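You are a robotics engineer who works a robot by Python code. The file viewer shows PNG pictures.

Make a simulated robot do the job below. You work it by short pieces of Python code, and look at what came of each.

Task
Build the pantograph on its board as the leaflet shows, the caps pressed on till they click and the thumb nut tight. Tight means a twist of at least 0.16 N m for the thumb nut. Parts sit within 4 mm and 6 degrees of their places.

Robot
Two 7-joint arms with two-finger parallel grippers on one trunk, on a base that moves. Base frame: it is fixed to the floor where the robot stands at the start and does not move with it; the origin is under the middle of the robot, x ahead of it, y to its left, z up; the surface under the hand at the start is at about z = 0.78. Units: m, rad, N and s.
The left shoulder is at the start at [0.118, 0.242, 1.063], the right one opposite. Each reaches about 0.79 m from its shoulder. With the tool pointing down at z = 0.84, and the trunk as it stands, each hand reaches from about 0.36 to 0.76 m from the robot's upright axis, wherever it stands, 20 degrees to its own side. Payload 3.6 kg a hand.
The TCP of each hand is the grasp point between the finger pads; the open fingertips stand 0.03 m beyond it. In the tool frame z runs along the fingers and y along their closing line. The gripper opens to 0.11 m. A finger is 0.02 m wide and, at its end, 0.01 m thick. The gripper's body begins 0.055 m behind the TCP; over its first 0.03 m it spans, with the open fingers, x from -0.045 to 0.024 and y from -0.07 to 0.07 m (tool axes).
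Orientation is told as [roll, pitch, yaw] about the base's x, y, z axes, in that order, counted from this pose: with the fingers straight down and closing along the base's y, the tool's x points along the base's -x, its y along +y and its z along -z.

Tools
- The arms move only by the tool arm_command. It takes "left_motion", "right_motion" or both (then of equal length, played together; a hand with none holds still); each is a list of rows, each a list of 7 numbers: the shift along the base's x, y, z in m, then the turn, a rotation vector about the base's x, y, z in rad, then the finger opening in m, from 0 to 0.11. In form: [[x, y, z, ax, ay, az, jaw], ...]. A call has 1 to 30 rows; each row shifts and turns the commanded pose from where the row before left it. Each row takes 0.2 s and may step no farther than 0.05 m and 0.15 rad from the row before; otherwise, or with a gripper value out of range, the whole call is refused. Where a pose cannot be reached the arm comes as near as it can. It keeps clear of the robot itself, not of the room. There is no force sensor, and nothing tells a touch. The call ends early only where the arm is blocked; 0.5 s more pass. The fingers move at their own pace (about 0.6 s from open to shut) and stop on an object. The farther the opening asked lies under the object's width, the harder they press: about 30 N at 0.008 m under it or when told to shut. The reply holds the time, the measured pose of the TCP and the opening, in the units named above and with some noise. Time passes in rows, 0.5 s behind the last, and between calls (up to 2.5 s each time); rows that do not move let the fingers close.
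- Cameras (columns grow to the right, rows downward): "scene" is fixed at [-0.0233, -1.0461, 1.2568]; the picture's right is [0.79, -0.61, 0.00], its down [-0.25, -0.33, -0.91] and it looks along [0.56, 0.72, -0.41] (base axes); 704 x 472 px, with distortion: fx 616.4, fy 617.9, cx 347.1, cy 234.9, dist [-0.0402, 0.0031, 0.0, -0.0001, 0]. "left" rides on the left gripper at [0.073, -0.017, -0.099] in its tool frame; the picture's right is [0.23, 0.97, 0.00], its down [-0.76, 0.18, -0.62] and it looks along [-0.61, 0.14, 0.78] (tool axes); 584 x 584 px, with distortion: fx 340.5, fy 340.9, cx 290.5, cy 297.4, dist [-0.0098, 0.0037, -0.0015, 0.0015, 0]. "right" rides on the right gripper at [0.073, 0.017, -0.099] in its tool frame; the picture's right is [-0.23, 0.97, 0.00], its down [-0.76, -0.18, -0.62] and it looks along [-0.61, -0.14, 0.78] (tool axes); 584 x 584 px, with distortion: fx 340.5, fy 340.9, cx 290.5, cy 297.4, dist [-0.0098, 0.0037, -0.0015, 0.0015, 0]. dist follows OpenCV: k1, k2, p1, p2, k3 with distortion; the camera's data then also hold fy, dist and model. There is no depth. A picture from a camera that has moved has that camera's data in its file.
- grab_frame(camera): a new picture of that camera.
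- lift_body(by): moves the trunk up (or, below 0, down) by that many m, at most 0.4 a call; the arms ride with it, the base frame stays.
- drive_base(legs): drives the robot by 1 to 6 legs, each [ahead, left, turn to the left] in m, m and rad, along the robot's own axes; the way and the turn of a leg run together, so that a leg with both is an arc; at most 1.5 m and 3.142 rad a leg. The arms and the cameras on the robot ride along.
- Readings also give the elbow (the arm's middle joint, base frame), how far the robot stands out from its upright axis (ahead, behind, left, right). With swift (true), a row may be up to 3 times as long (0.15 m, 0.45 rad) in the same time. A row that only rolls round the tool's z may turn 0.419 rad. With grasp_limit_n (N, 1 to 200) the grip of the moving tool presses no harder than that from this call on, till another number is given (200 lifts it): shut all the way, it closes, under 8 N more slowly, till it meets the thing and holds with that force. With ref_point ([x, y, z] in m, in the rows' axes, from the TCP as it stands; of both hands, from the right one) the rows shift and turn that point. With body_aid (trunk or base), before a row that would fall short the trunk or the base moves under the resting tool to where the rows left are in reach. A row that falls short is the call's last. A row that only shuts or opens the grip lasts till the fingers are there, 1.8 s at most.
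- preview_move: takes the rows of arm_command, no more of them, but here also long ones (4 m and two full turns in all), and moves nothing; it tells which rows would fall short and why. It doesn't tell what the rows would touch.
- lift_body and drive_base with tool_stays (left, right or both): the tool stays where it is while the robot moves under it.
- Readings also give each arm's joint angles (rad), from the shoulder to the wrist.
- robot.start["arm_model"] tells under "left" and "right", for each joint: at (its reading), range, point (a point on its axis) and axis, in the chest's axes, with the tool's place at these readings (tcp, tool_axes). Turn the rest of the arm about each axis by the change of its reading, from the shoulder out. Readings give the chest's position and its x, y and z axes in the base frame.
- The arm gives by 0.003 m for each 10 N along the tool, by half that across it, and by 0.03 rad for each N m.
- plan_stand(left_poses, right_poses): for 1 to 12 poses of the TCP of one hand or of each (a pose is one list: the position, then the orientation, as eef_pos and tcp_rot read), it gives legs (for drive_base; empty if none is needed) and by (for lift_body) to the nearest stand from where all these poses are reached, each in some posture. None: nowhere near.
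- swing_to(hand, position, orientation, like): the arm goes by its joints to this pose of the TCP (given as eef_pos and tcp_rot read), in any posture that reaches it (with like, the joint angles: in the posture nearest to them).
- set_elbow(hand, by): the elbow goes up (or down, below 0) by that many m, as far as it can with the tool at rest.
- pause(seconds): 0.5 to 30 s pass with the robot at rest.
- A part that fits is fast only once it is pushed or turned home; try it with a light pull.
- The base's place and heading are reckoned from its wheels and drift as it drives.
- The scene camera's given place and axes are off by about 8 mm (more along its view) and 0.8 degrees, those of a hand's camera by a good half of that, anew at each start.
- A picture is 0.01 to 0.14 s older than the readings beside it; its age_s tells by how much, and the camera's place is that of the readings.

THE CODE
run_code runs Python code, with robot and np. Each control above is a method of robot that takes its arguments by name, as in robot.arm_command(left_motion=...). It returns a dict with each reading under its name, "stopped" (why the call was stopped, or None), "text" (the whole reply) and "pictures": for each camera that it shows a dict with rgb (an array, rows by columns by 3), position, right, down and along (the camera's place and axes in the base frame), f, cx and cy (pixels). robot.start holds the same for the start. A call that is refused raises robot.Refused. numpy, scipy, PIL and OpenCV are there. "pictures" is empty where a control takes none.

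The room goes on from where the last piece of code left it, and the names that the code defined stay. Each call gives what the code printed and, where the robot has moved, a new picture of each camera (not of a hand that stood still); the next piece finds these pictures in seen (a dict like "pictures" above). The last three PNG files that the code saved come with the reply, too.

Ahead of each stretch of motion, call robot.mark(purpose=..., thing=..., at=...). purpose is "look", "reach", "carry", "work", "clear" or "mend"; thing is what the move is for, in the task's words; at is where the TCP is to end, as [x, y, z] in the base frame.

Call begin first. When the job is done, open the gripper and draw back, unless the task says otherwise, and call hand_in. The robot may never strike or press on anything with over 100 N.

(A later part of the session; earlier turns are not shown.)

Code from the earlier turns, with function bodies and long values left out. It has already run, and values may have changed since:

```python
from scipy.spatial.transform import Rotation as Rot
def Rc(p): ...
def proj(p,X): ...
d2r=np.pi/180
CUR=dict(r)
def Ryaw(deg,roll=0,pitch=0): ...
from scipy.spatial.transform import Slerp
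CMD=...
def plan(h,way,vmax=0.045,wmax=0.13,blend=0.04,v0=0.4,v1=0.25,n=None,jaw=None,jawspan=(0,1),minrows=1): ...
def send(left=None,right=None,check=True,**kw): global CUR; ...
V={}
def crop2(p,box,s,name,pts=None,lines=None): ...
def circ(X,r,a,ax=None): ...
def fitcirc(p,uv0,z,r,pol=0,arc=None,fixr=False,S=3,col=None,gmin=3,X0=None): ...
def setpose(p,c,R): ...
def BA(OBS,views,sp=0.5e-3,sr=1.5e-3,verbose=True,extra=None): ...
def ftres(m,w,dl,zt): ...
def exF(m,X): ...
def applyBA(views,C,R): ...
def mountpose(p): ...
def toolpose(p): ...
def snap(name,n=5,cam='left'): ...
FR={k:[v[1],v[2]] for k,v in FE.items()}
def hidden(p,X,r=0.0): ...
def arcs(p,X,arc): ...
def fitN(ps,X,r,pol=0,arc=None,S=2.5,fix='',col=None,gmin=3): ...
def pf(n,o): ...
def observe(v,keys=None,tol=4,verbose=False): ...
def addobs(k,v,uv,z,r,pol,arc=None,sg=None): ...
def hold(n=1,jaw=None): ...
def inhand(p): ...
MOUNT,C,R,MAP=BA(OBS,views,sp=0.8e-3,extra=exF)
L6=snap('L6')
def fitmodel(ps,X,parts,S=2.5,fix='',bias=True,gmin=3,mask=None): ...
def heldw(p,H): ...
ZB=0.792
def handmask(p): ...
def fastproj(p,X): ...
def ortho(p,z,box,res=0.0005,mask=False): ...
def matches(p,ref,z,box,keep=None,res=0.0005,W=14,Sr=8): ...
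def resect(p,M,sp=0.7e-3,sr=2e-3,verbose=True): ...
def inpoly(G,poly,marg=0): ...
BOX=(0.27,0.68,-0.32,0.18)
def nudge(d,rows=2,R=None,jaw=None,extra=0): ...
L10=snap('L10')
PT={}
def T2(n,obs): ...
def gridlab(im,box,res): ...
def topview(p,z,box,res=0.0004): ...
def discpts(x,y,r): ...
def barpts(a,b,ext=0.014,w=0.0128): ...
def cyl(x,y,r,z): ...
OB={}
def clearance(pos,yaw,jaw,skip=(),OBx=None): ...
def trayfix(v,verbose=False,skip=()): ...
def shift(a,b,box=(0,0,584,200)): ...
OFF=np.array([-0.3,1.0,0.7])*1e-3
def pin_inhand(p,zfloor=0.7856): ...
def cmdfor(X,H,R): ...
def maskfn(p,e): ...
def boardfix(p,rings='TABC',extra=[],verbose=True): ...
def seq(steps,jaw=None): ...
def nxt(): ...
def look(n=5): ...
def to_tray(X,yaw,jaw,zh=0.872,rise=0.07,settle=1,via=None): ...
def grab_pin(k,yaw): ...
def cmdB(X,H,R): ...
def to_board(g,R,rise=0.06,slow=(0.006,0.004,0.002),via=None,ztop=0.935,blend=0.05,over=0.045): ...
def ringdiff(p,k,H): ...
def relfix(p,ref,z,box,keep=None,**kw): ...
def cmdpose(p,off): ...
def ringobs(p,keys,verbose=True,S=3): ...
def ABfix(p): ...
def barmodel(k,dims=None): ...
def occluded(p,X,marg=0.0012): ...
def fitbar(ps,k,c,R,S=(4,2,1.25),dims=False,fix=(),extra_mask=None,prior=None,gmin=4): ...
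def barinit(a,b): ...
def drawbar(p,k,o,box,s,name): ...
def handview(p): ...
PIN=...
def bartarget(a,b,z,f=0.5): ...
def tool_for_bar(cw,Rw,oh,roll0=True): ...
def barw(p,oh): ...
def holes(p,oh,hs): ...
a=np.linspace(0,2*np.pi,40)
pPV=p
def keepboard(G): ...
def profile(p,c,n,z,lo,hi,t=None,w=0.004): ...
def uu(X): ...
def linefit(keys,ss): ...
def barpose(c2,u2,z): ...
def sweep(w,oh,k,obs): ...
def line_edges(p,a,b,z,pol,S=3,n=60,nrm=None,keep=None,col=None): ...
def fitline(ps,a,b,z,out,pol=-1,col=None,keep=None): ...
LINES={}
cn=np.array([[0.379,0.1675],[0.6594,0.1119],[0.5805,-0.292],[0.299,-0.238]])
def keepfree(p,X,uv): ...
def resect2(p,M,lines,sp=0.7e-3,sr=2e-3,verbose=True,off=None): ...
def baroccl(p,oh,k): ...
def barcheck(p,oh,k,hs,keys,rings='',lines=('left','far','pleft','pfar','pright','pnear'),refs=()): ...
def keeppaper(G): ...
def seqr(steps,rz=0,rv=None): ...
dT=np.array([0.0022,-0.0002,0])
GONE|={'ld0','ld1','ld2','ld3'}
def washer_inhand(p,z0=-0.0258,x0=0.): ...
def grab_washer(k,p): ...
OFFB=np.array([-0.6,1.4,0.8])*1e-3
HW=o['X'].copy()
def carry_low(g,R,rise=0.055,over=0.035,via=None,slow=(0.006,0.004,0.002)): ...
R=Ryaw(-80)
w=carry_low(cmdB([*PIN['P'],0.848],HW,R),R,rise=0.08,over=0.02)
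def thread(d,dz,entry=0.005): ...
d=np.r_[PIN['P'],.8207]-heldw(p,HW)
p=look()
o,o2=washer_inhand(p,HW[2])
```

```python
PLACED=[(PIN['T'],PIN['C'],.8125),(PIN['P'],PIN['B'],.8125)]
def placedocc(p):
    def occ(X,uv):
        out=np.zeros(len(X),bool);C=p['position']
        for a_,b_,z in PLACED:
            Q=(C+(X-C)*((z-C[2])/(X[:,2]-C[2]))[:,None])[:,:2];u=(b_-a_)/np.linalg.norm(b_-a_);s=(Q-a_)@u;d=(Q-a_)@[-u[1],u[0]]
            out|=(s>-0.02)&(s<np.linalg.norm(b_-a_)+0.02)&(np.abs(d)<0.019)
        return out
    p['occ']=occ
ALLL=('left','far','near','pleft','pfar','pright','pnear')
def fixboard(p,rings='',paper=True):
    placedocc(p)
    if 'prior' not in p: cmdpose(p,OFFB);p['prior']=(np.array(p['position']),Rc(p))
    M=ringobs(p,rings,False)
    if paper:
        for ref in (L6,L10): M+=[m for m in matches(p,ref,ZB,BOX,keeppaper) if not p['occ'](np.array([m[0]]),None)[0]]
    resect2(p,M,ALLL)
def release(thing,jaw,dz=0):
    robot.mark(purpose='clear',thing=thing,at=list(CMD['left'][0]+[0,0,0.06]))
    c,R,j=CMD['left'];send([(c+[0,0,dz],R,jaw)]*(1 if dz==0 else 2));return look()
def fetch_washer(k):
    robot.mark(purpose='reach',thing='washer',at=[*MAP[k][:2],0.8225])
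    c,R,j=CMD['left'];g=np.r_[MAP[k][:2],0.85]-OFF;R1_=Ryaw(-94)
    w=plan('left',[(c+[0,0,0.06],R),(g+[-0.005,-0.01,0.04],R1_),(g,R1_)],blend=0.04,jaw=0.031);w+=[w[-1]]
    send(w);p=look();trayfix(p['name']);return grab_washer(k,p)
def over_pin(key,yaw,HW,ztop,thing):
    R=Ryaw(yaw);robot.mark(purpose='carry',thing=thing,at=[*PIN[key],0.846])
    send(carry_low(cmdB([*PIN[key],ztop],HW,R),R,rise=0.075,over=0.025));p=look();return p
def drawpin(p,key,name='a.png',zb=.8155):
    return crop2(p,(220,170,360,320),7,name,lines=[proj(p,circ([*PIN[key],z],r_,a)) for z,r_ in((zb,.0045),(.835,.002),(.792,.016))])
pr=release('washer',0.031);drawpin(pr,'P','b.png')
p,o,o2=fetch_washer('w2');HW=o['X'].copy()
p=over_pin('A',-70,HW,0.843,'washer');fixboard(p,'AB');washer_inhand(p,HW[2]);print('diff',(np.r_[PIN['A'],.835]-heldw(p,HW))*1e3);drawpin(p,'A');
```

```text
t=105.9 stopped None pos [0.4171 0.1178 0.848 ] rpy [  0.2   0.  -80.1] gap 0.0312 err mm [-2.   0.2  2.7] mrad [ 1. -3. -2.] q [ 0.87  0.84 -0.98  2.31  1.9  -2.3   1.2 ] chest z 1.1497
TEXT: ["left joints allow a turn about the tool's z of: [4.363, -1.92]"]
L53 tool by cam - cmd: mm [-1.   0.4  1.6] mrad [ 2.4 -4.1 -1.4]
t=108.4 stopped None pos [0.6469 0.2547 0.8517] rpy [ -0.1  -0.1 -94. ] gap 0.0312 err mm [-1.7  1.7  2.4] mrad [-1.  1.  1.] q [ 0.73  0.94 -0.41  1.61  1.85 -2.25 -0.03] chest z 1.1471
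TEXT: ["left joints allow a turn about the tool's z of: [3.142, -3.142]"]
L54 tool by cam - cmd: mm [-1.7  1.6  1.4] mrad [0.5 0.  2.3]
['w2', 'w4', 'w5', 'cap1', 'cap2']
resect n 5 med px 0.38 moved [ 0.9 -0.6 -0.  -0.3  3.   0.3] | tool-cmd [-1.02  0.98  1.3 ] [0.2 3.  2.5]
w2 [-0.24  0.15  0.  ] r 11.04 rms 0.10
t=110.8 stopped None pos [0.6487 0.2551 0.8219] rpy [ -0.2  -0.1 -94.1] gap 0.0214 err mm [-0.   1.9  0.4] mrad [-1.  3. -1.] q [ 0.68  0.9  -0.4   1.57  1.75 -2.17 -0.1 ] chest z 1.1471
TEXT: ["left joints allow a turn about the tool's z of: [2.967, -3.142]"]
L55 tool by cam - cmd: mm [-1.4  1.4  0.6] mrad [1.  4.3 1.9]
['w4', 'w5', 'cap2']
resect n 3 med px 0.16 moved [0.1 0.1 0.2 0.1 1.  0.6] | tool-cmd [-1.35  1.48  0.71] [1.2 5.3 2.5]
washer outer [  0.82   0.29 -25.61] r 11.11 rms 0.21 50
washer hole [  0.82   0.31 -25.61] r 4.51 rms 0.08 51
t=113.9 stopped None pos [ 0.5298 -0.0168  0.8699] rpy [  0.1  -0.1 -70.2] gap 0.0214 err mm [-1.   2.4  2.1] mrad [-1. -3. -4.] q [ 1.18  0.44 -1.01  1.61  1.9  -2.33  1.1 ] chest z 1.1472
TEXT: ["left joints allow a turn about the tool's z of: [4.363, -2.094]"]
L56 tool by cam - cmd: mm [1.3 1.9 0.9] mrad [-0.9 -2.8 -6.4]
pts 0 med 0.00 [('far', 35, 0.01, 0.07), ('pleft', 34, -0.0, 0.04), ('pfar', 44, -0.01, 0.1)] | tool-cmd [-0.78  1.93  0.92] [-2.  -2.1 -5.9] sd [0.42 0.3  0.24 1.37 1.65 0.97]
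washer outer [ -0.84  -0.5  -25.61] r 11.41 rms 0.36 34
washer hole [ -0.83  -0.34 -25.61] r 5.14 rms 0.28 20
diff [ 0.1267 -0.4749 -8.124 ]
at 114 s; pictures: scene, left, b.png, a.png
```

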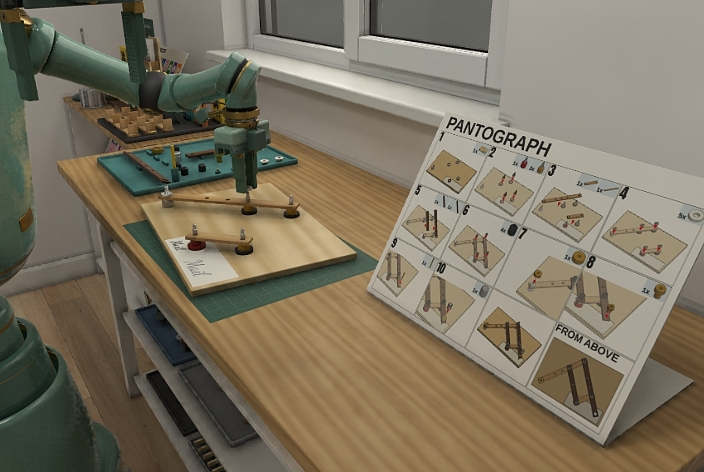

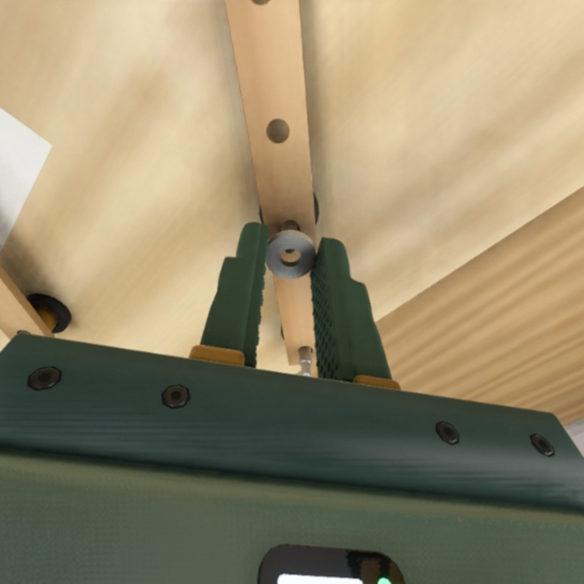

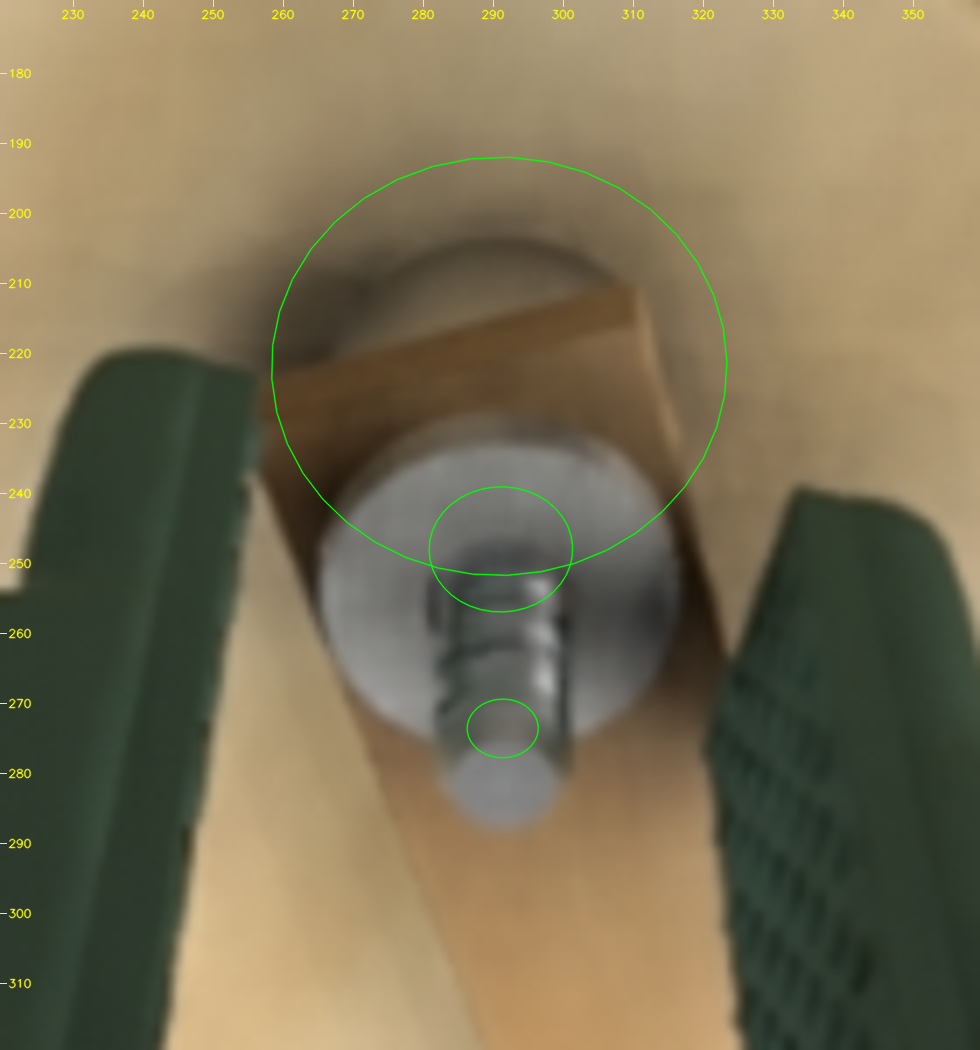

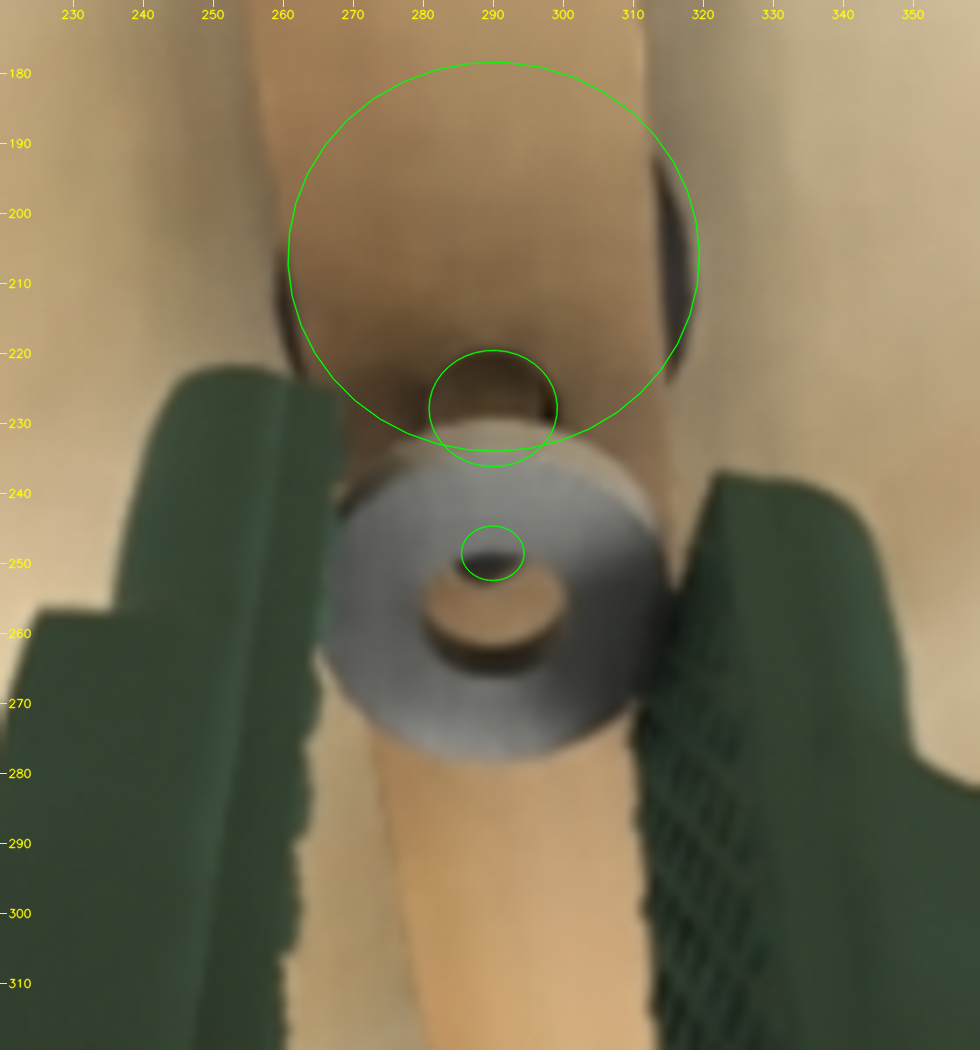

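```python
PIN['A']=PIN['A']+[-0.0003,-0.0001]
d=np.r_[PIN['A'],.8207]-heldw(p,HW);p0=p
send(thread(d,-d[2]));p=look();fixboard(p,'AB')
print('diff',(np.r_[PIN['A'],.8195]-heldw(p,HW))*1e3);pf('tip',fitN([p],[*PIN['A'],.835],.002,-1,fix='z'));drawpin(p,'A');
```

```text
t=115.4 stopped None pos [ 0.531  -0.0203  0.8474] rpy [  0.    0.1 -69.8] gap 0.0214 err mm [ 0.3 -0.5  2. ] mrad [1. 0. 4.] q [ 1.13  0.43 -1.    1.58  1.82 -2.28  1.05] chest z 1.1472
TEXT: ["left joints allow a turn about the tool's z of: [4.189, -2.094]"]
L57 tool by cam - cmd: mm [0.1 1.4 1. ] mrad [-0.5  0.   3. ]
pts 0 med 0.00 [('far', 31, 0.0, 0.08), ('pleft', 11, 0.02, 0.05), ('pfar', 13, -0.01, 0.08)] | tool-cmd [-0.46  1.79  0.71] [-1.3  0.1  3.6] sd [0.39 0.28 0.25 1.51 1.59 1.43]
diff [-0.2666  0.1135 -0.9887]
tip [530.61 -19.03 835.  ] r 2.04 rms 0.27 57
at 115 s; pictures: scene, left, a.png
```

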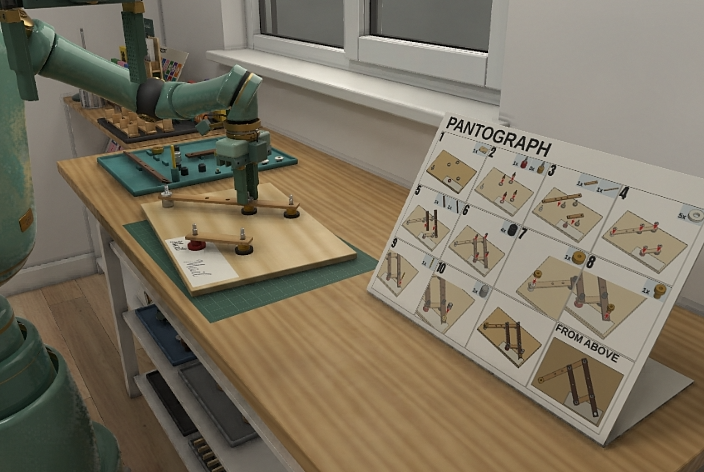

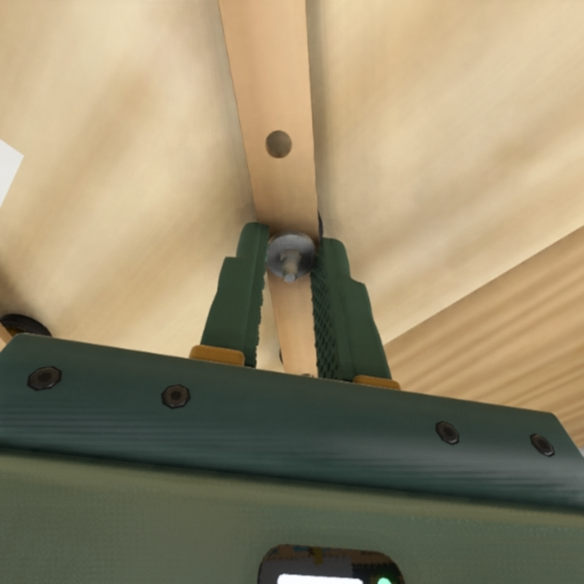

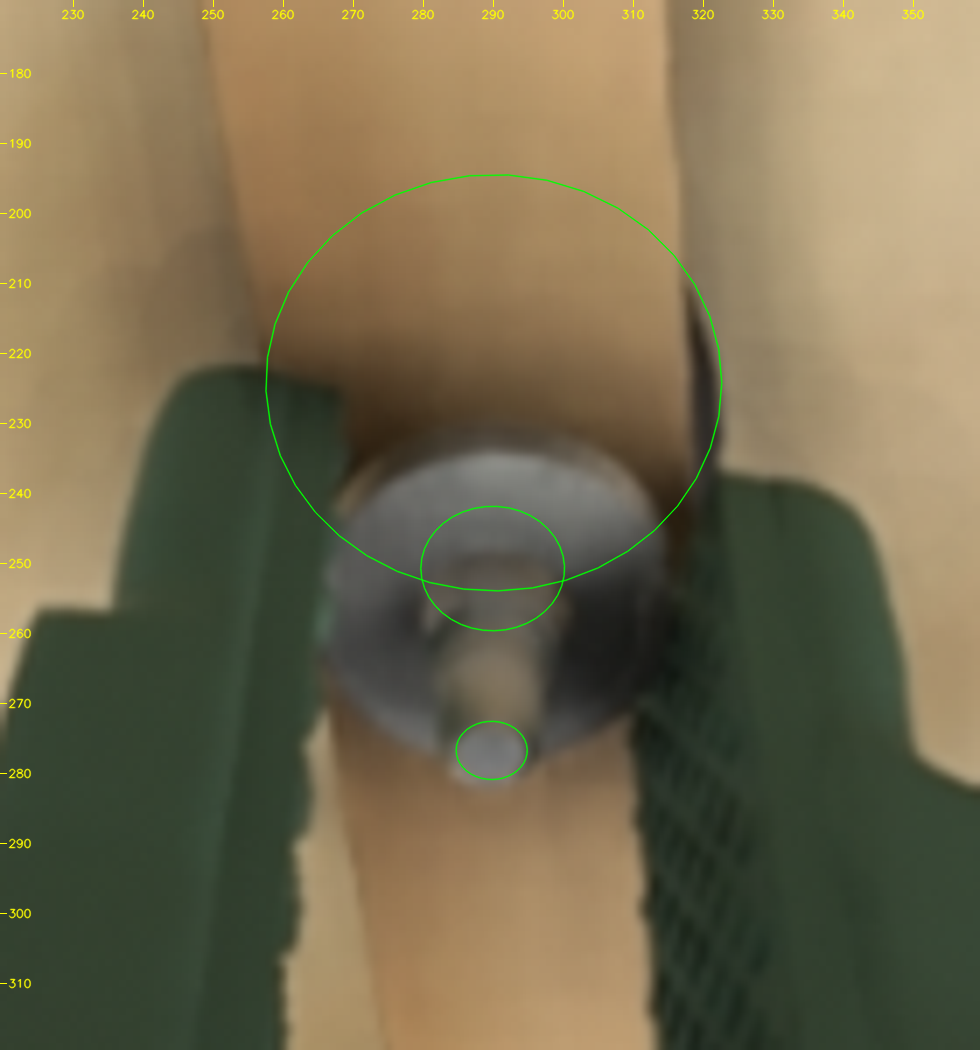

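```python
pr=release('washer',0.031);fixboard(pr,'AB');pf('washer on A',fitN([pr],[*PIN['A'],.8195],.011,0,(60,300),fix='z'));drawpin(pr,'A','b.png')
p,o,o2=fetch_washer('w3');HW=o['X'].copy()
p=over_pin('B',-85,HW,0.843,'washer');fixboard(p,'AB');print('diff',(np.r_[PIN['B'],.835]-heldw(p,HW))*1e3);drawpin(p,'B');
```

```text
t=116.1 stopped None pos [ 0.5305 -0.0203  0.8472] rpy [  0.    0.2 -69.7] gap 0.0324 err mm [-0.2 -0.5  1.8] mrad [3. 1. 6.] q [ 1.13  0.43 -1.    1.58  1.82 -2.28  1.05] chest z 1.1472
TEXT: ["left joints allow a turn about the tool's z of: [4.189, -2.094]"]
L58 tool by cam - cmd: mm [0.2 1.6 1.4] mrad [-0.3 -0.7  4.7]
pts 0 med 0.00 [('far', 28, -0.0, 0.07), ('pleft', 11, 0.0, 0.04), ('pfar', 13, -0.01, 0.09)] | tool-cmd [-1.05  1.8   0.3 ] [-1.   0.7  5.8] sd [0.45 0.3  0.27 1.55 1.82 1.53]
washer on A [530.1  -18.51 819.5 ] r 11.07 rms 0.20 53
t=118.7 stopped None pos [0.6903 0.2516 0.8503] rpy [ -0.2  -0.2 -93.8] gap 0.0314 err mm [-0.2  1.6  1. ] mrad [-4.  3.  4.] q [ 0.86  0.84 -0.42  1.37  1.75 -2.26 -0.17] chest z 1.1497
TEXT: ["left joints allow a turn about the tool's z of: [2.793, -3.142]"]
L59 tool by cam - cmd: mm [0.8 1.4 0.6] mrad [-2.1  2.4  3.8]
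['w3', 'w5', 'cap2']
resect n 3 med px 0.27 moved [-0.6  0.3 -0.1  0.9  4.  -0.4] | tool-cmd [-0.24  1.82  0.41] [-1.2  6.4  3.4]
w3 [-0.14  0.02  0.  ] r 11.08 rms 0.10
t=120.7 stopped None pos [0.6894 0.2516 0.8238] rpy [ -0.2  -0.1 -93.8] gap 0.0212 err mm [-1.   1.9  1.9] mrad [-2.  3.  4.] q [ 0.82  0.8  -0.39  1.34  1.66 -2.2  -0.24] chest z 1.1471
TEXT: ["left joints allow a turn about the tool's z of: [2.618, -3.142]"]
L60 tool by cam - cmd: mm [-0.4  3.1  1.9] mrad [-1.4  2.5  3.8]
['w5']
resect n 1 med px 0.05 moved [-1.2 -0.4 -0.4 -0.1  1.2 -0.9] | tool-cmd [-1.78  2.68  1.49] [-1.4  3.7  2.9]
washer outer [  0.82   0.45 -26.84] r 11.13 rms 0.26 50
washer hole [  0.82   0.41 -26.84] r 4.50 rms 0.09 60
t=123.9 stopped None pos [ 0.5861 -0.0883  0.8711] rpy [  0.3  -0.2 -85.1] gap 0.0212 err mm [-1.1 -0.2  2.1] mrad [-3. -5. -1.] q [ 1.27  0.15 -0.88  1.07  1.65 -2.25  0.51] chest z 1.1476
TEXT: ["left joints allow a turn about the tool's z of: [3.491, -2.443]"]
L61 tool by cam - cmd: mm [0.5 0.8 1.2] mrad [-1.3 -2.6 -3.1]
pts 0 med 0.00 [('far', 32, -0.0, 0.06)] | tool-cmd [-1.46  1.5   0.57] [-1.3 -1.2 -2.4] sd [0.52 0.7  0.72 1.89 2.12 1.18]
diff [ 0.8324 -0.0685 -7.7705]
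at 124 s; pictures: scene, left, b.png, a.png
```

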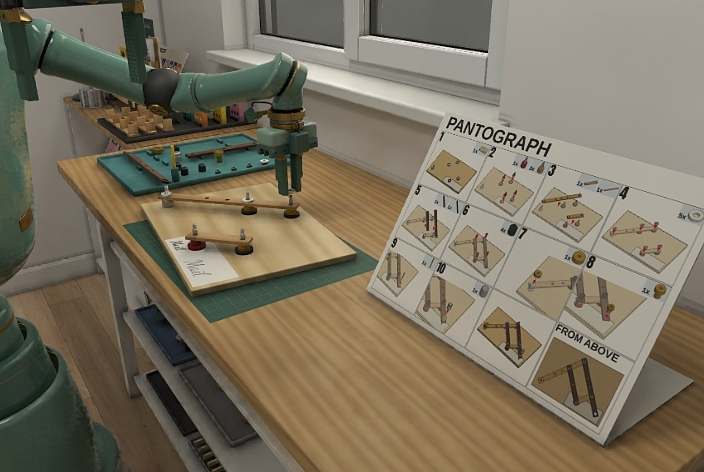

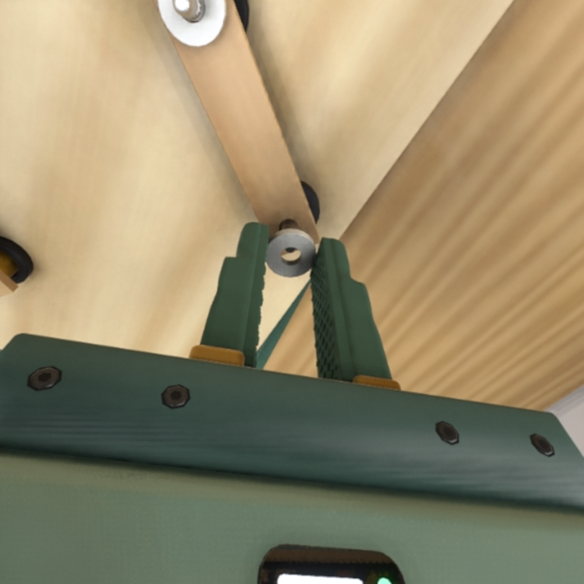

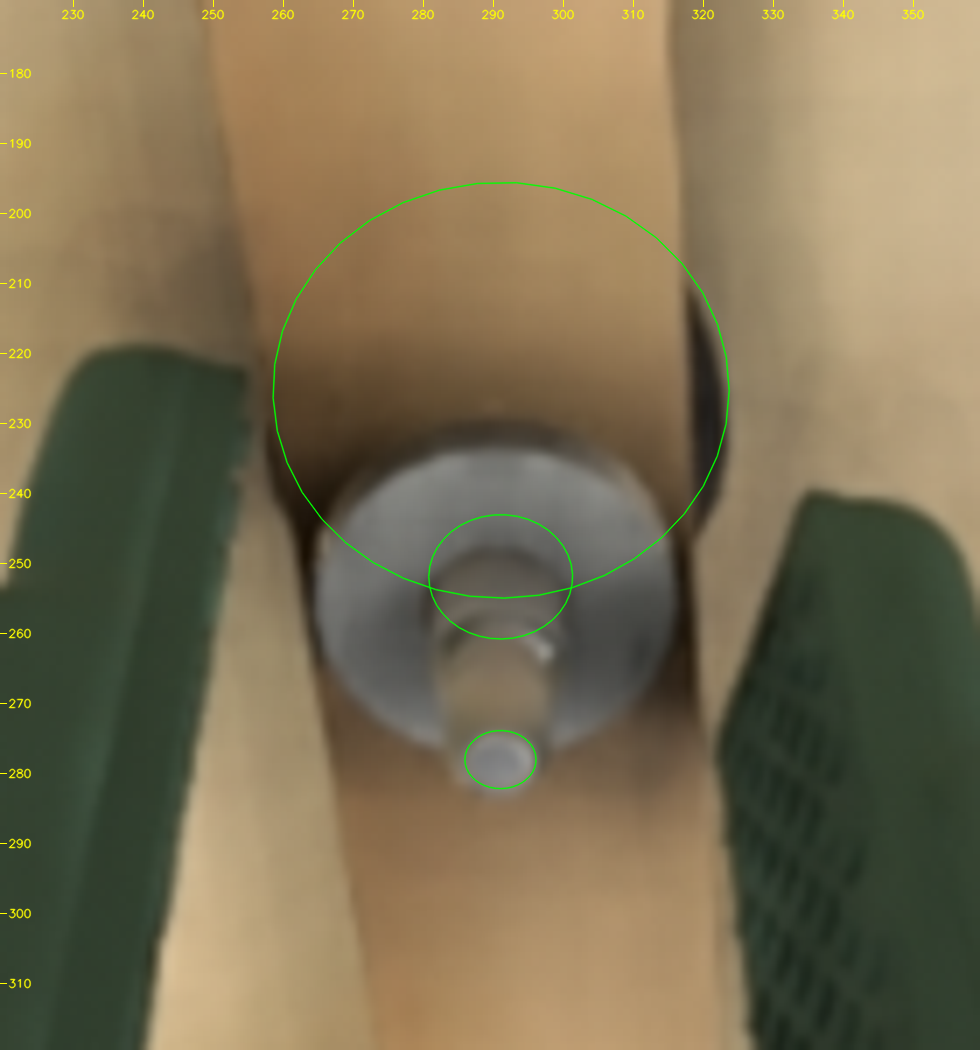

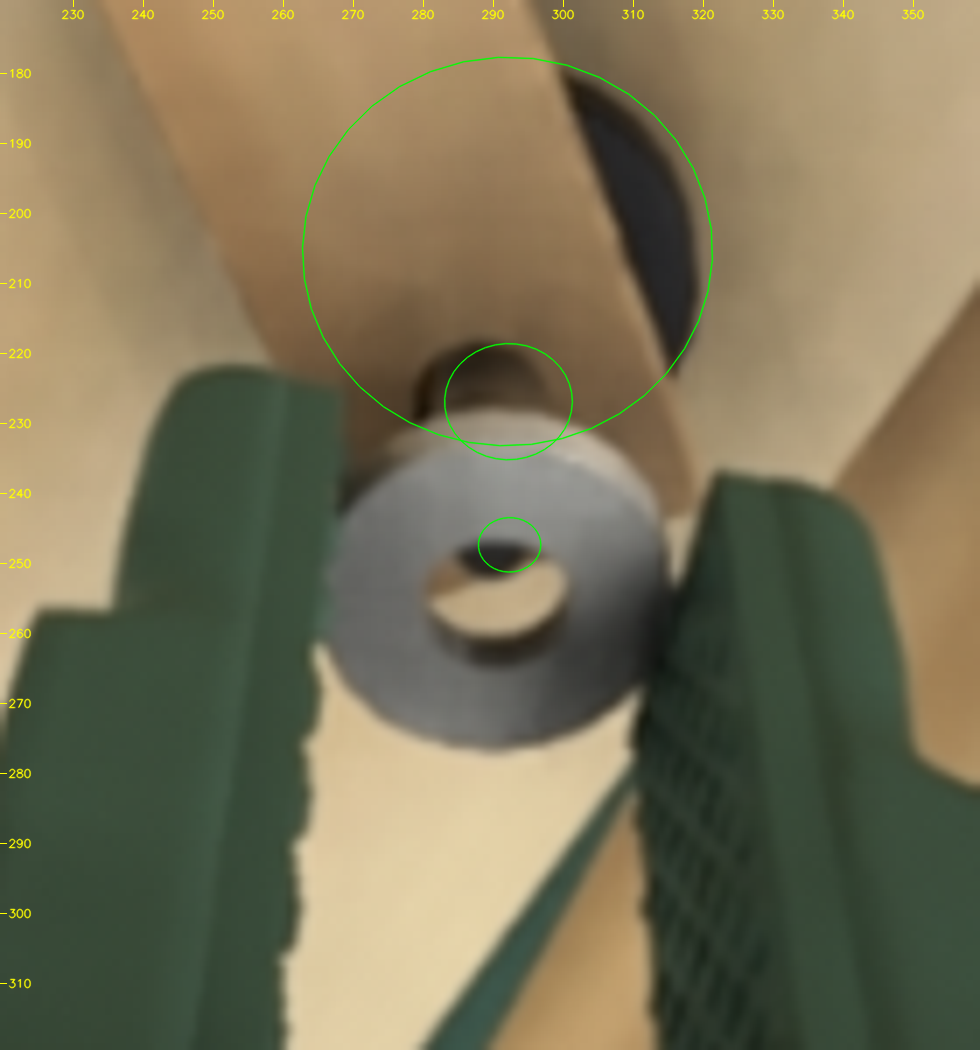

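```python
LINES['far']['a']=np.array([.6589,.1078]);LINES['far']['b']=np.array([.5813,-.2795])
fixboard(p,'AB');print((np.r_[PIN['B'],.835]-heldw(p,HW))*1e3, proj(p,[*PIN['B'],.835]))
d=np.r_[-0.0006,-0.0002,.8204-heldw(p,HW)[2]]
send(thread(d,-d[2]));p=look();fixboard(p,'AB')
print('diff',(np.r_[PIN['B'],.8195]-heldw(p,HW))*1e3);pf('tip',fitN([p],[*PIN['B'],.835],.002,-1,fix='z'));drawpin(p,'B');
```

```text
pts 0 med 0.00 [] | tool-cmd [-0.45  1.35  0.9 ] [-1.3 -2.6 -3.1] sd [0.7 0.7 0.7 2.  2.  2. ]
[-0.2207  0.0809 -8.1045] [290.153  246.0649]
t=125.4 stopped None pos [ 0.5855 -0.0887  0.8475] rpy [  0.3  -0.2 -85.1] gap 0.0212 err mm [-1.1 -0.4  1.2] mrad [-3. -5. -1.] q [ 1.24  0.14 -0.88  1.04  1.57 -2.17  0.45] chest z 1.1476
TEXT: ["left joints allow a turn about the tool's z of: [3.316, -2.443]"]
L62 tool by cam - cmd: mm [-0.4  0.5  1.4] mrad [-1.2 -4.5 -3.7]
pts 0 med 0.00 [] | tool-cmd [-0.61  1.29  0.93] [-1.2 -4.5 -3.7] sd [0.7 0.7 0.7 2.  2.  2. ]
diff [ 0.4951  0.3397 -0.93  ]
tip [586.85 -87.54 835.  ] r 1.71 rms 0.28 50
at 125 s; pictures: scene, left, a.png
```

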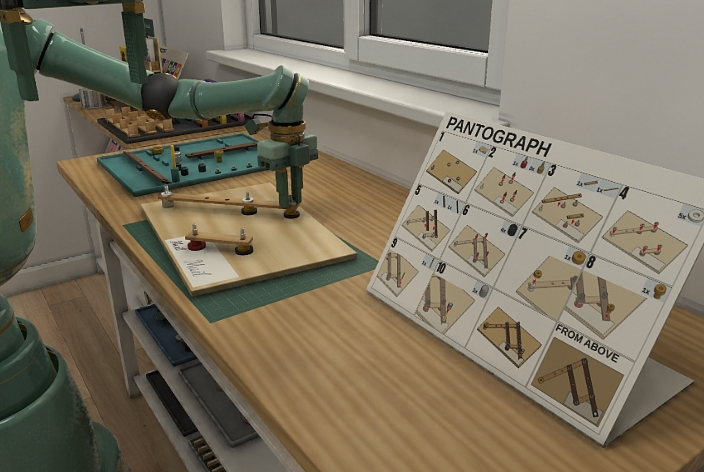

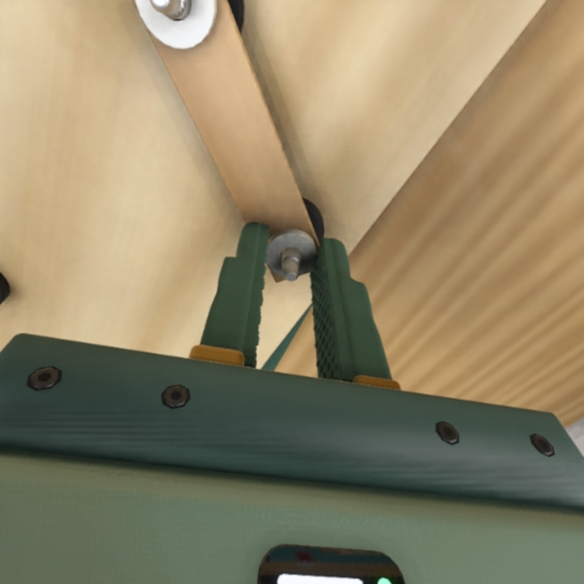

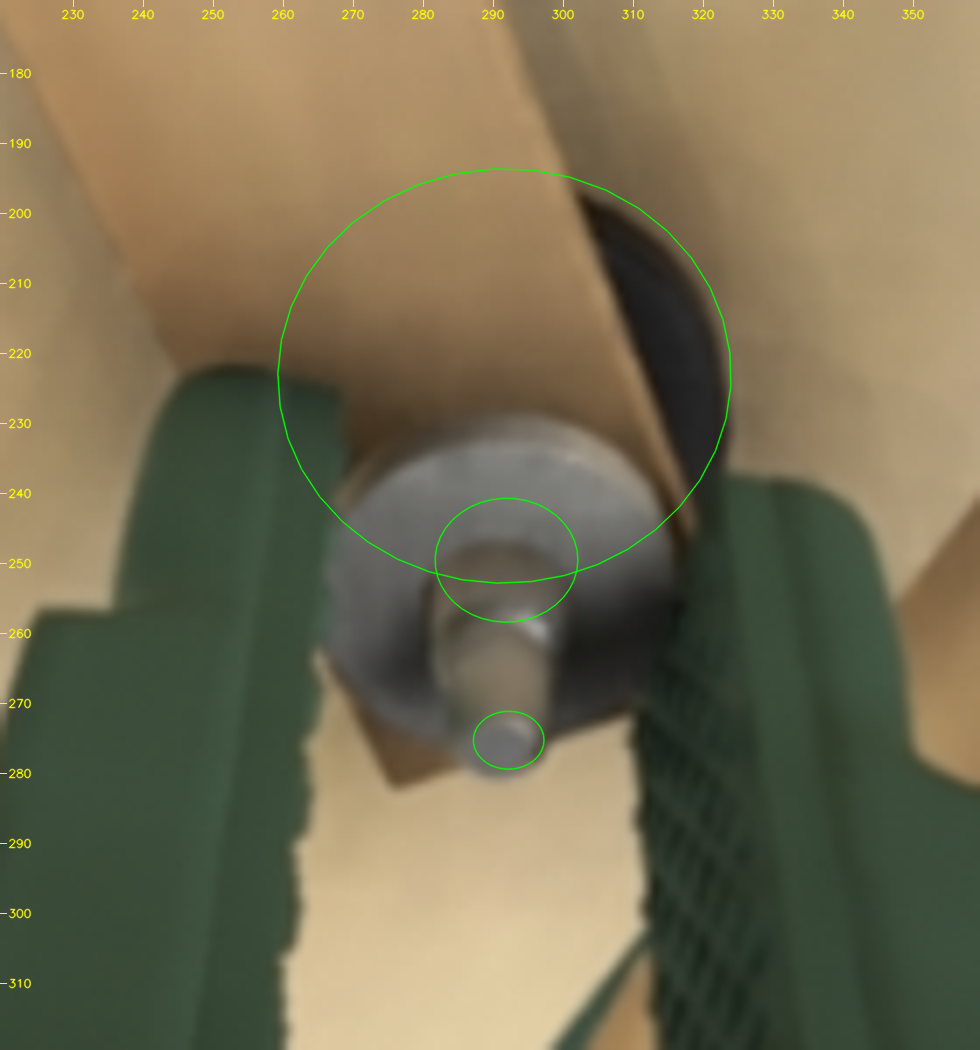

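```python
LINES['far']['a']=np.array([.66092,.10741]);LINES['far']['b']=LINES['far']['a']+0.395*np.array([np.cos(-101.08*d2r),np.sin(-101.08*d2r)]);LINES['far']['z']=0.790
pr=release('washer',0.031);fixboard(pr,'AB');pf('washer on B',fitN([pr],[*PIN['B'],.8195],.011,0,(60,300),fix='z'));pf('tip',fitN([pr],[*PIN['B'],.835],.002,-1,fix='z'));drawpin(pr,'B','b.png')
p,o,o2=fetch_washer('w4');HW=o['X'].copy()
OFFB=np.array([-0.5,1.4,0.5])*1e-3
p=over_pin('T',-75,HW,0.843,'washer');fixboard(p,'');print('diff',(np.r_[PIN['T'],.835]-heldw(p,HW))*1e3);drawpin(p,'T');
```

```text
t=126.0 stopped None pos [ 0.585  -0.0885  0.8472] rpy [  0.3  -0.2 -85.1] gap 0.0311 err mm [-1.6 -0.2  0.9] mrad [-3. -5. -1.] q [ 1.24  0.14 -0.88  1.04  1.58 -2.18  0.45] chest z 1.1476
TEXT: ["left joints allow a turn about the tool's z of: [3.316, -2.443]"]
L63 tool by cam - cmd: mm [-0.7  0.7  1. ] mrad [-1.3 -3.7 -3.6]
pts 0 med 0.00 [('far', 31, 0.0, 0.04)] | tool-cmd [-1.46  1.45  0.55] [-1.6 -2.7 -2.7] sd [0.49 0.7  0.7  1.86 2.02 1.21]
washer on B [585.96 -87.7  819.5 ] r 11.15 rms 0.21 46
tip [586.35 -87.55 835.  ] r 1.90 rms 0.23 37
t=129.1 stopped None pos [0.7308 0.2481 0.8499] rpy [ -0.2  -0.2 -93.9] gap 0.0311 err mm [-1.7  0.9  0.6] mrad [-3.  3.  3.] q [ 1.02  0.75 -0.45  1.1   1.63 -2.21 -0.35] chest z 1.1474
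TEXT: ["left joints allow a turn about the tool's z of: [2.618, -3.316]"]
L64 tool by cam - cmd: mm [-0.8  2.4  1.7] mrad [-0.9  2.7  4.2]
['w4']
resect n 1 med px 0.02 moved [-0.2 -0.3  0.1 -0.4  0.2 -0.1] | tool-cmd [-0.99  2.07  1.9 ] [-1.3  3.   4.1]
w4 [0.   0.01 0.  ] r 11.17 rms 0.11
t=131.3 stopped None pos [0.7316 0.2473 0.8221] rpy [ -0.1  -0.2 -94. ] gap 0.0212 err mm [-1.2  0.7  0.9] mrad [-3.  1. -0.] q [ 0.99  0.72 -0.45  1.05  1.55 -2.1  -0.43] chest z 1.1475
TEXT: ["left joints allow a turn about the tool's z of: [2.443, -3.491]"]
L65 tool by cam - cmd: mm [-1.2  1.8  1.6] mrad [-2.3  3.5  1.2]
[]
washer outer [  0.41   0.25 -26.23] r 11.18 rms 0.19 50
washer hole [  0.42   0.26 -26.23] r 4.53 rms 0.10 60
t=135.8 stopped None pos [ 0.373  -0.1046  0.8701] rpy [ -0.1   0.1 -74.9] gap 0.0212 err mm [-1.8  0.3  1.4] mrad [1. 2. 1.] q [ 1.24  0.15 -1.25  1.7   1.93 -2.32  1.48] chest z 1.1478
TEXT: ["left joints allow a turn about the tool's z of: [4.712, -1.745]"]
L66 tool by cam - cmd: mm [-0.   1.4  0.9] mrad [-1.6  0.5  1.1]
pts 28 med 0.07 [('far', 14, 0.0, 0.06), ('near', 62, -0.16, 0.12), ('pleft', 120, 0.02, 0.07), ('pfar', 22, -0.03, 0.05), ('pright', 68, -0.04, 0.07), ('pnear', 120, 0.07, 0.09)] | tool-cmd [ 0.08  1.02 -0.85] [-2.2  4.2  2.2] sd [0.06 0.12 0.12 0.69 0.31 0.29]
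diff [-0.4698  0.4384 -6.6473]
at 136 s; pictures: scene, left, b.png, a.png
```

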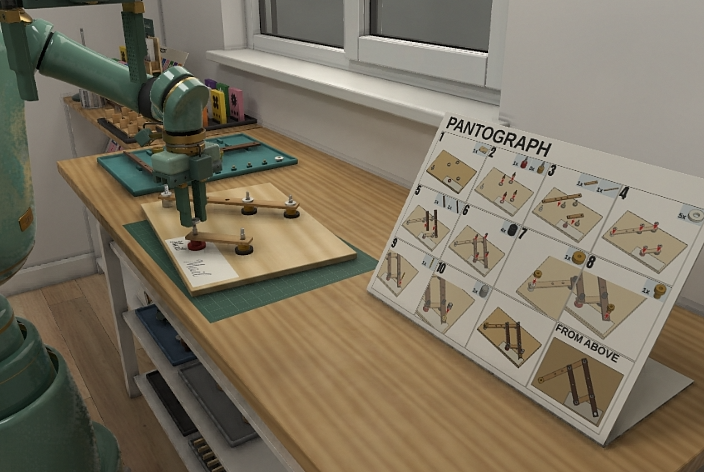

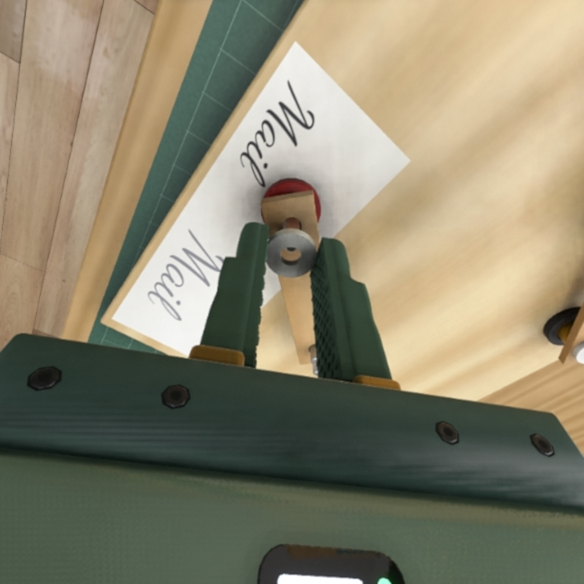

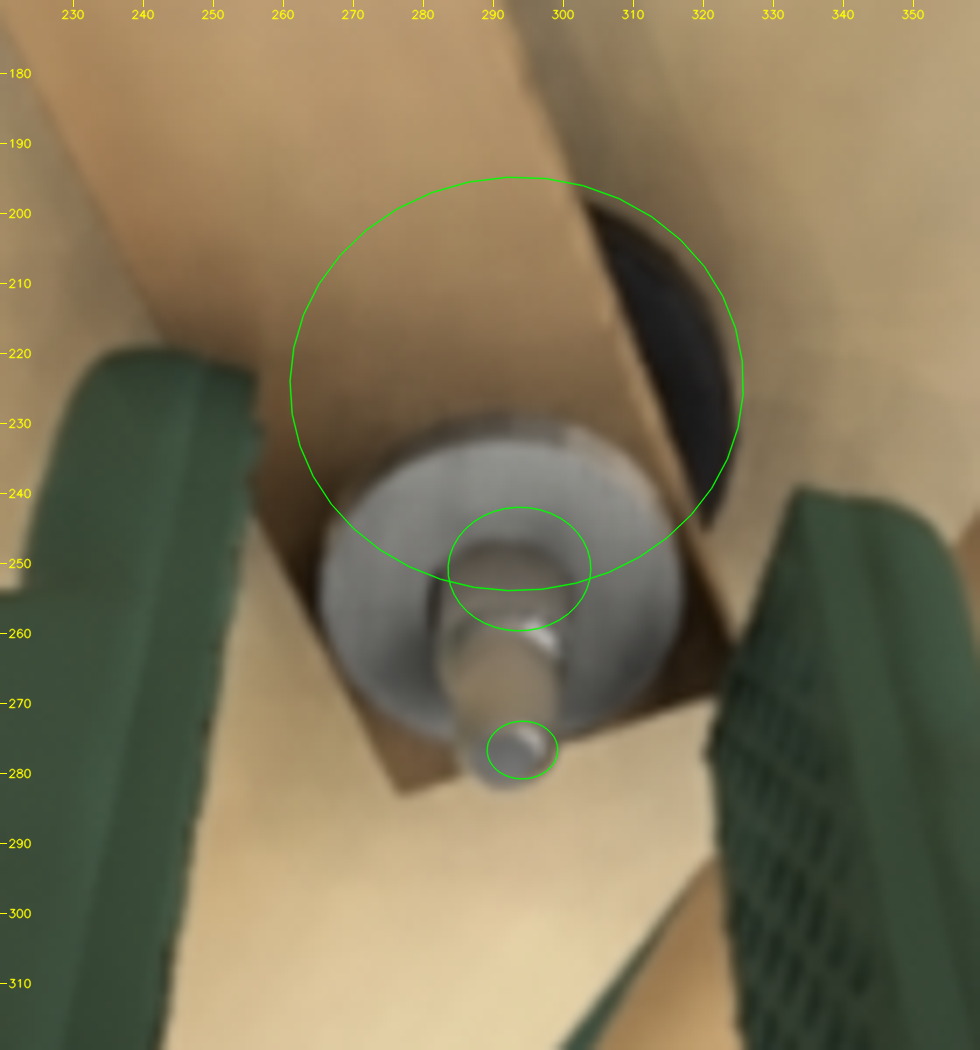

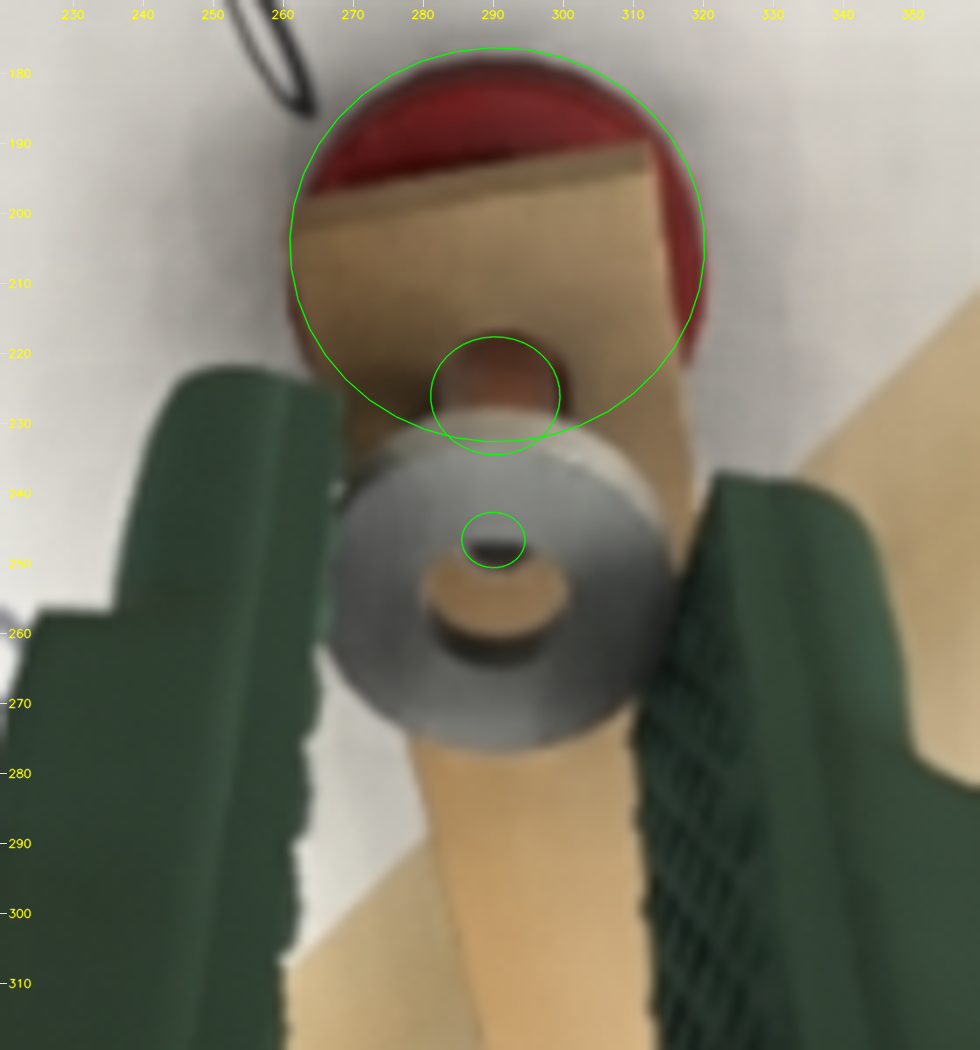

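```python
d=np.r_[-0.0002,0.0003,.8205-heldw(p,HW)[2]]
send(thread(d,-d[2],entry=0.004));p=look();fixboard(p,'')
print('diff',(np.r_[PIN['T'],.8195]-heldw(p,HW))*1e3);pf('tip',fitN([p],[*PIN['T'],.835],.002,-1,fix='z'));drawpin(p,'T');
```

```text
t=137.3 stopped None pos [ 0.3737 -0.1043  0.8483] rpy [ -0.1   0.1 -74.9] gap 0.0212 err mm [-0.9  0.3  0.7] mrad [1. 2. 1.] q [ 1.18  0.15 -1.25  1.68  1.85 -2.29  1.42] chest z 1.1478
TEXT: ["left joints allow a turn about the tool's z of: [4.538, -1.745]"]
L67 tool by cam - cmd: mm [-0.8  0.5 -0.2] mrad [-0.8  1.2  3.7]
pts 27 med 0.07 [('far', 7, 0.01, 0.07), ('near', 62, -0.24, 0.17), ('pleft', 120, 0.03, 0.07), ('pfar', 22, 0.02, 0.04), ('pnear', 120, 0.1, 0.09)] | tool-cmd [-0.44  1.22 -0.62] [-2.2  4.5  2.5] sd [0.05 0.13 0.12 0.86 0.29 0.29]
diff [ 0.2579 -0.0626 -1.2332]
tip [ 374.65 -103.57  835.  ] r 2.03 rms 0.16 51
at 137 s; pictures: scene, left, a.png
```

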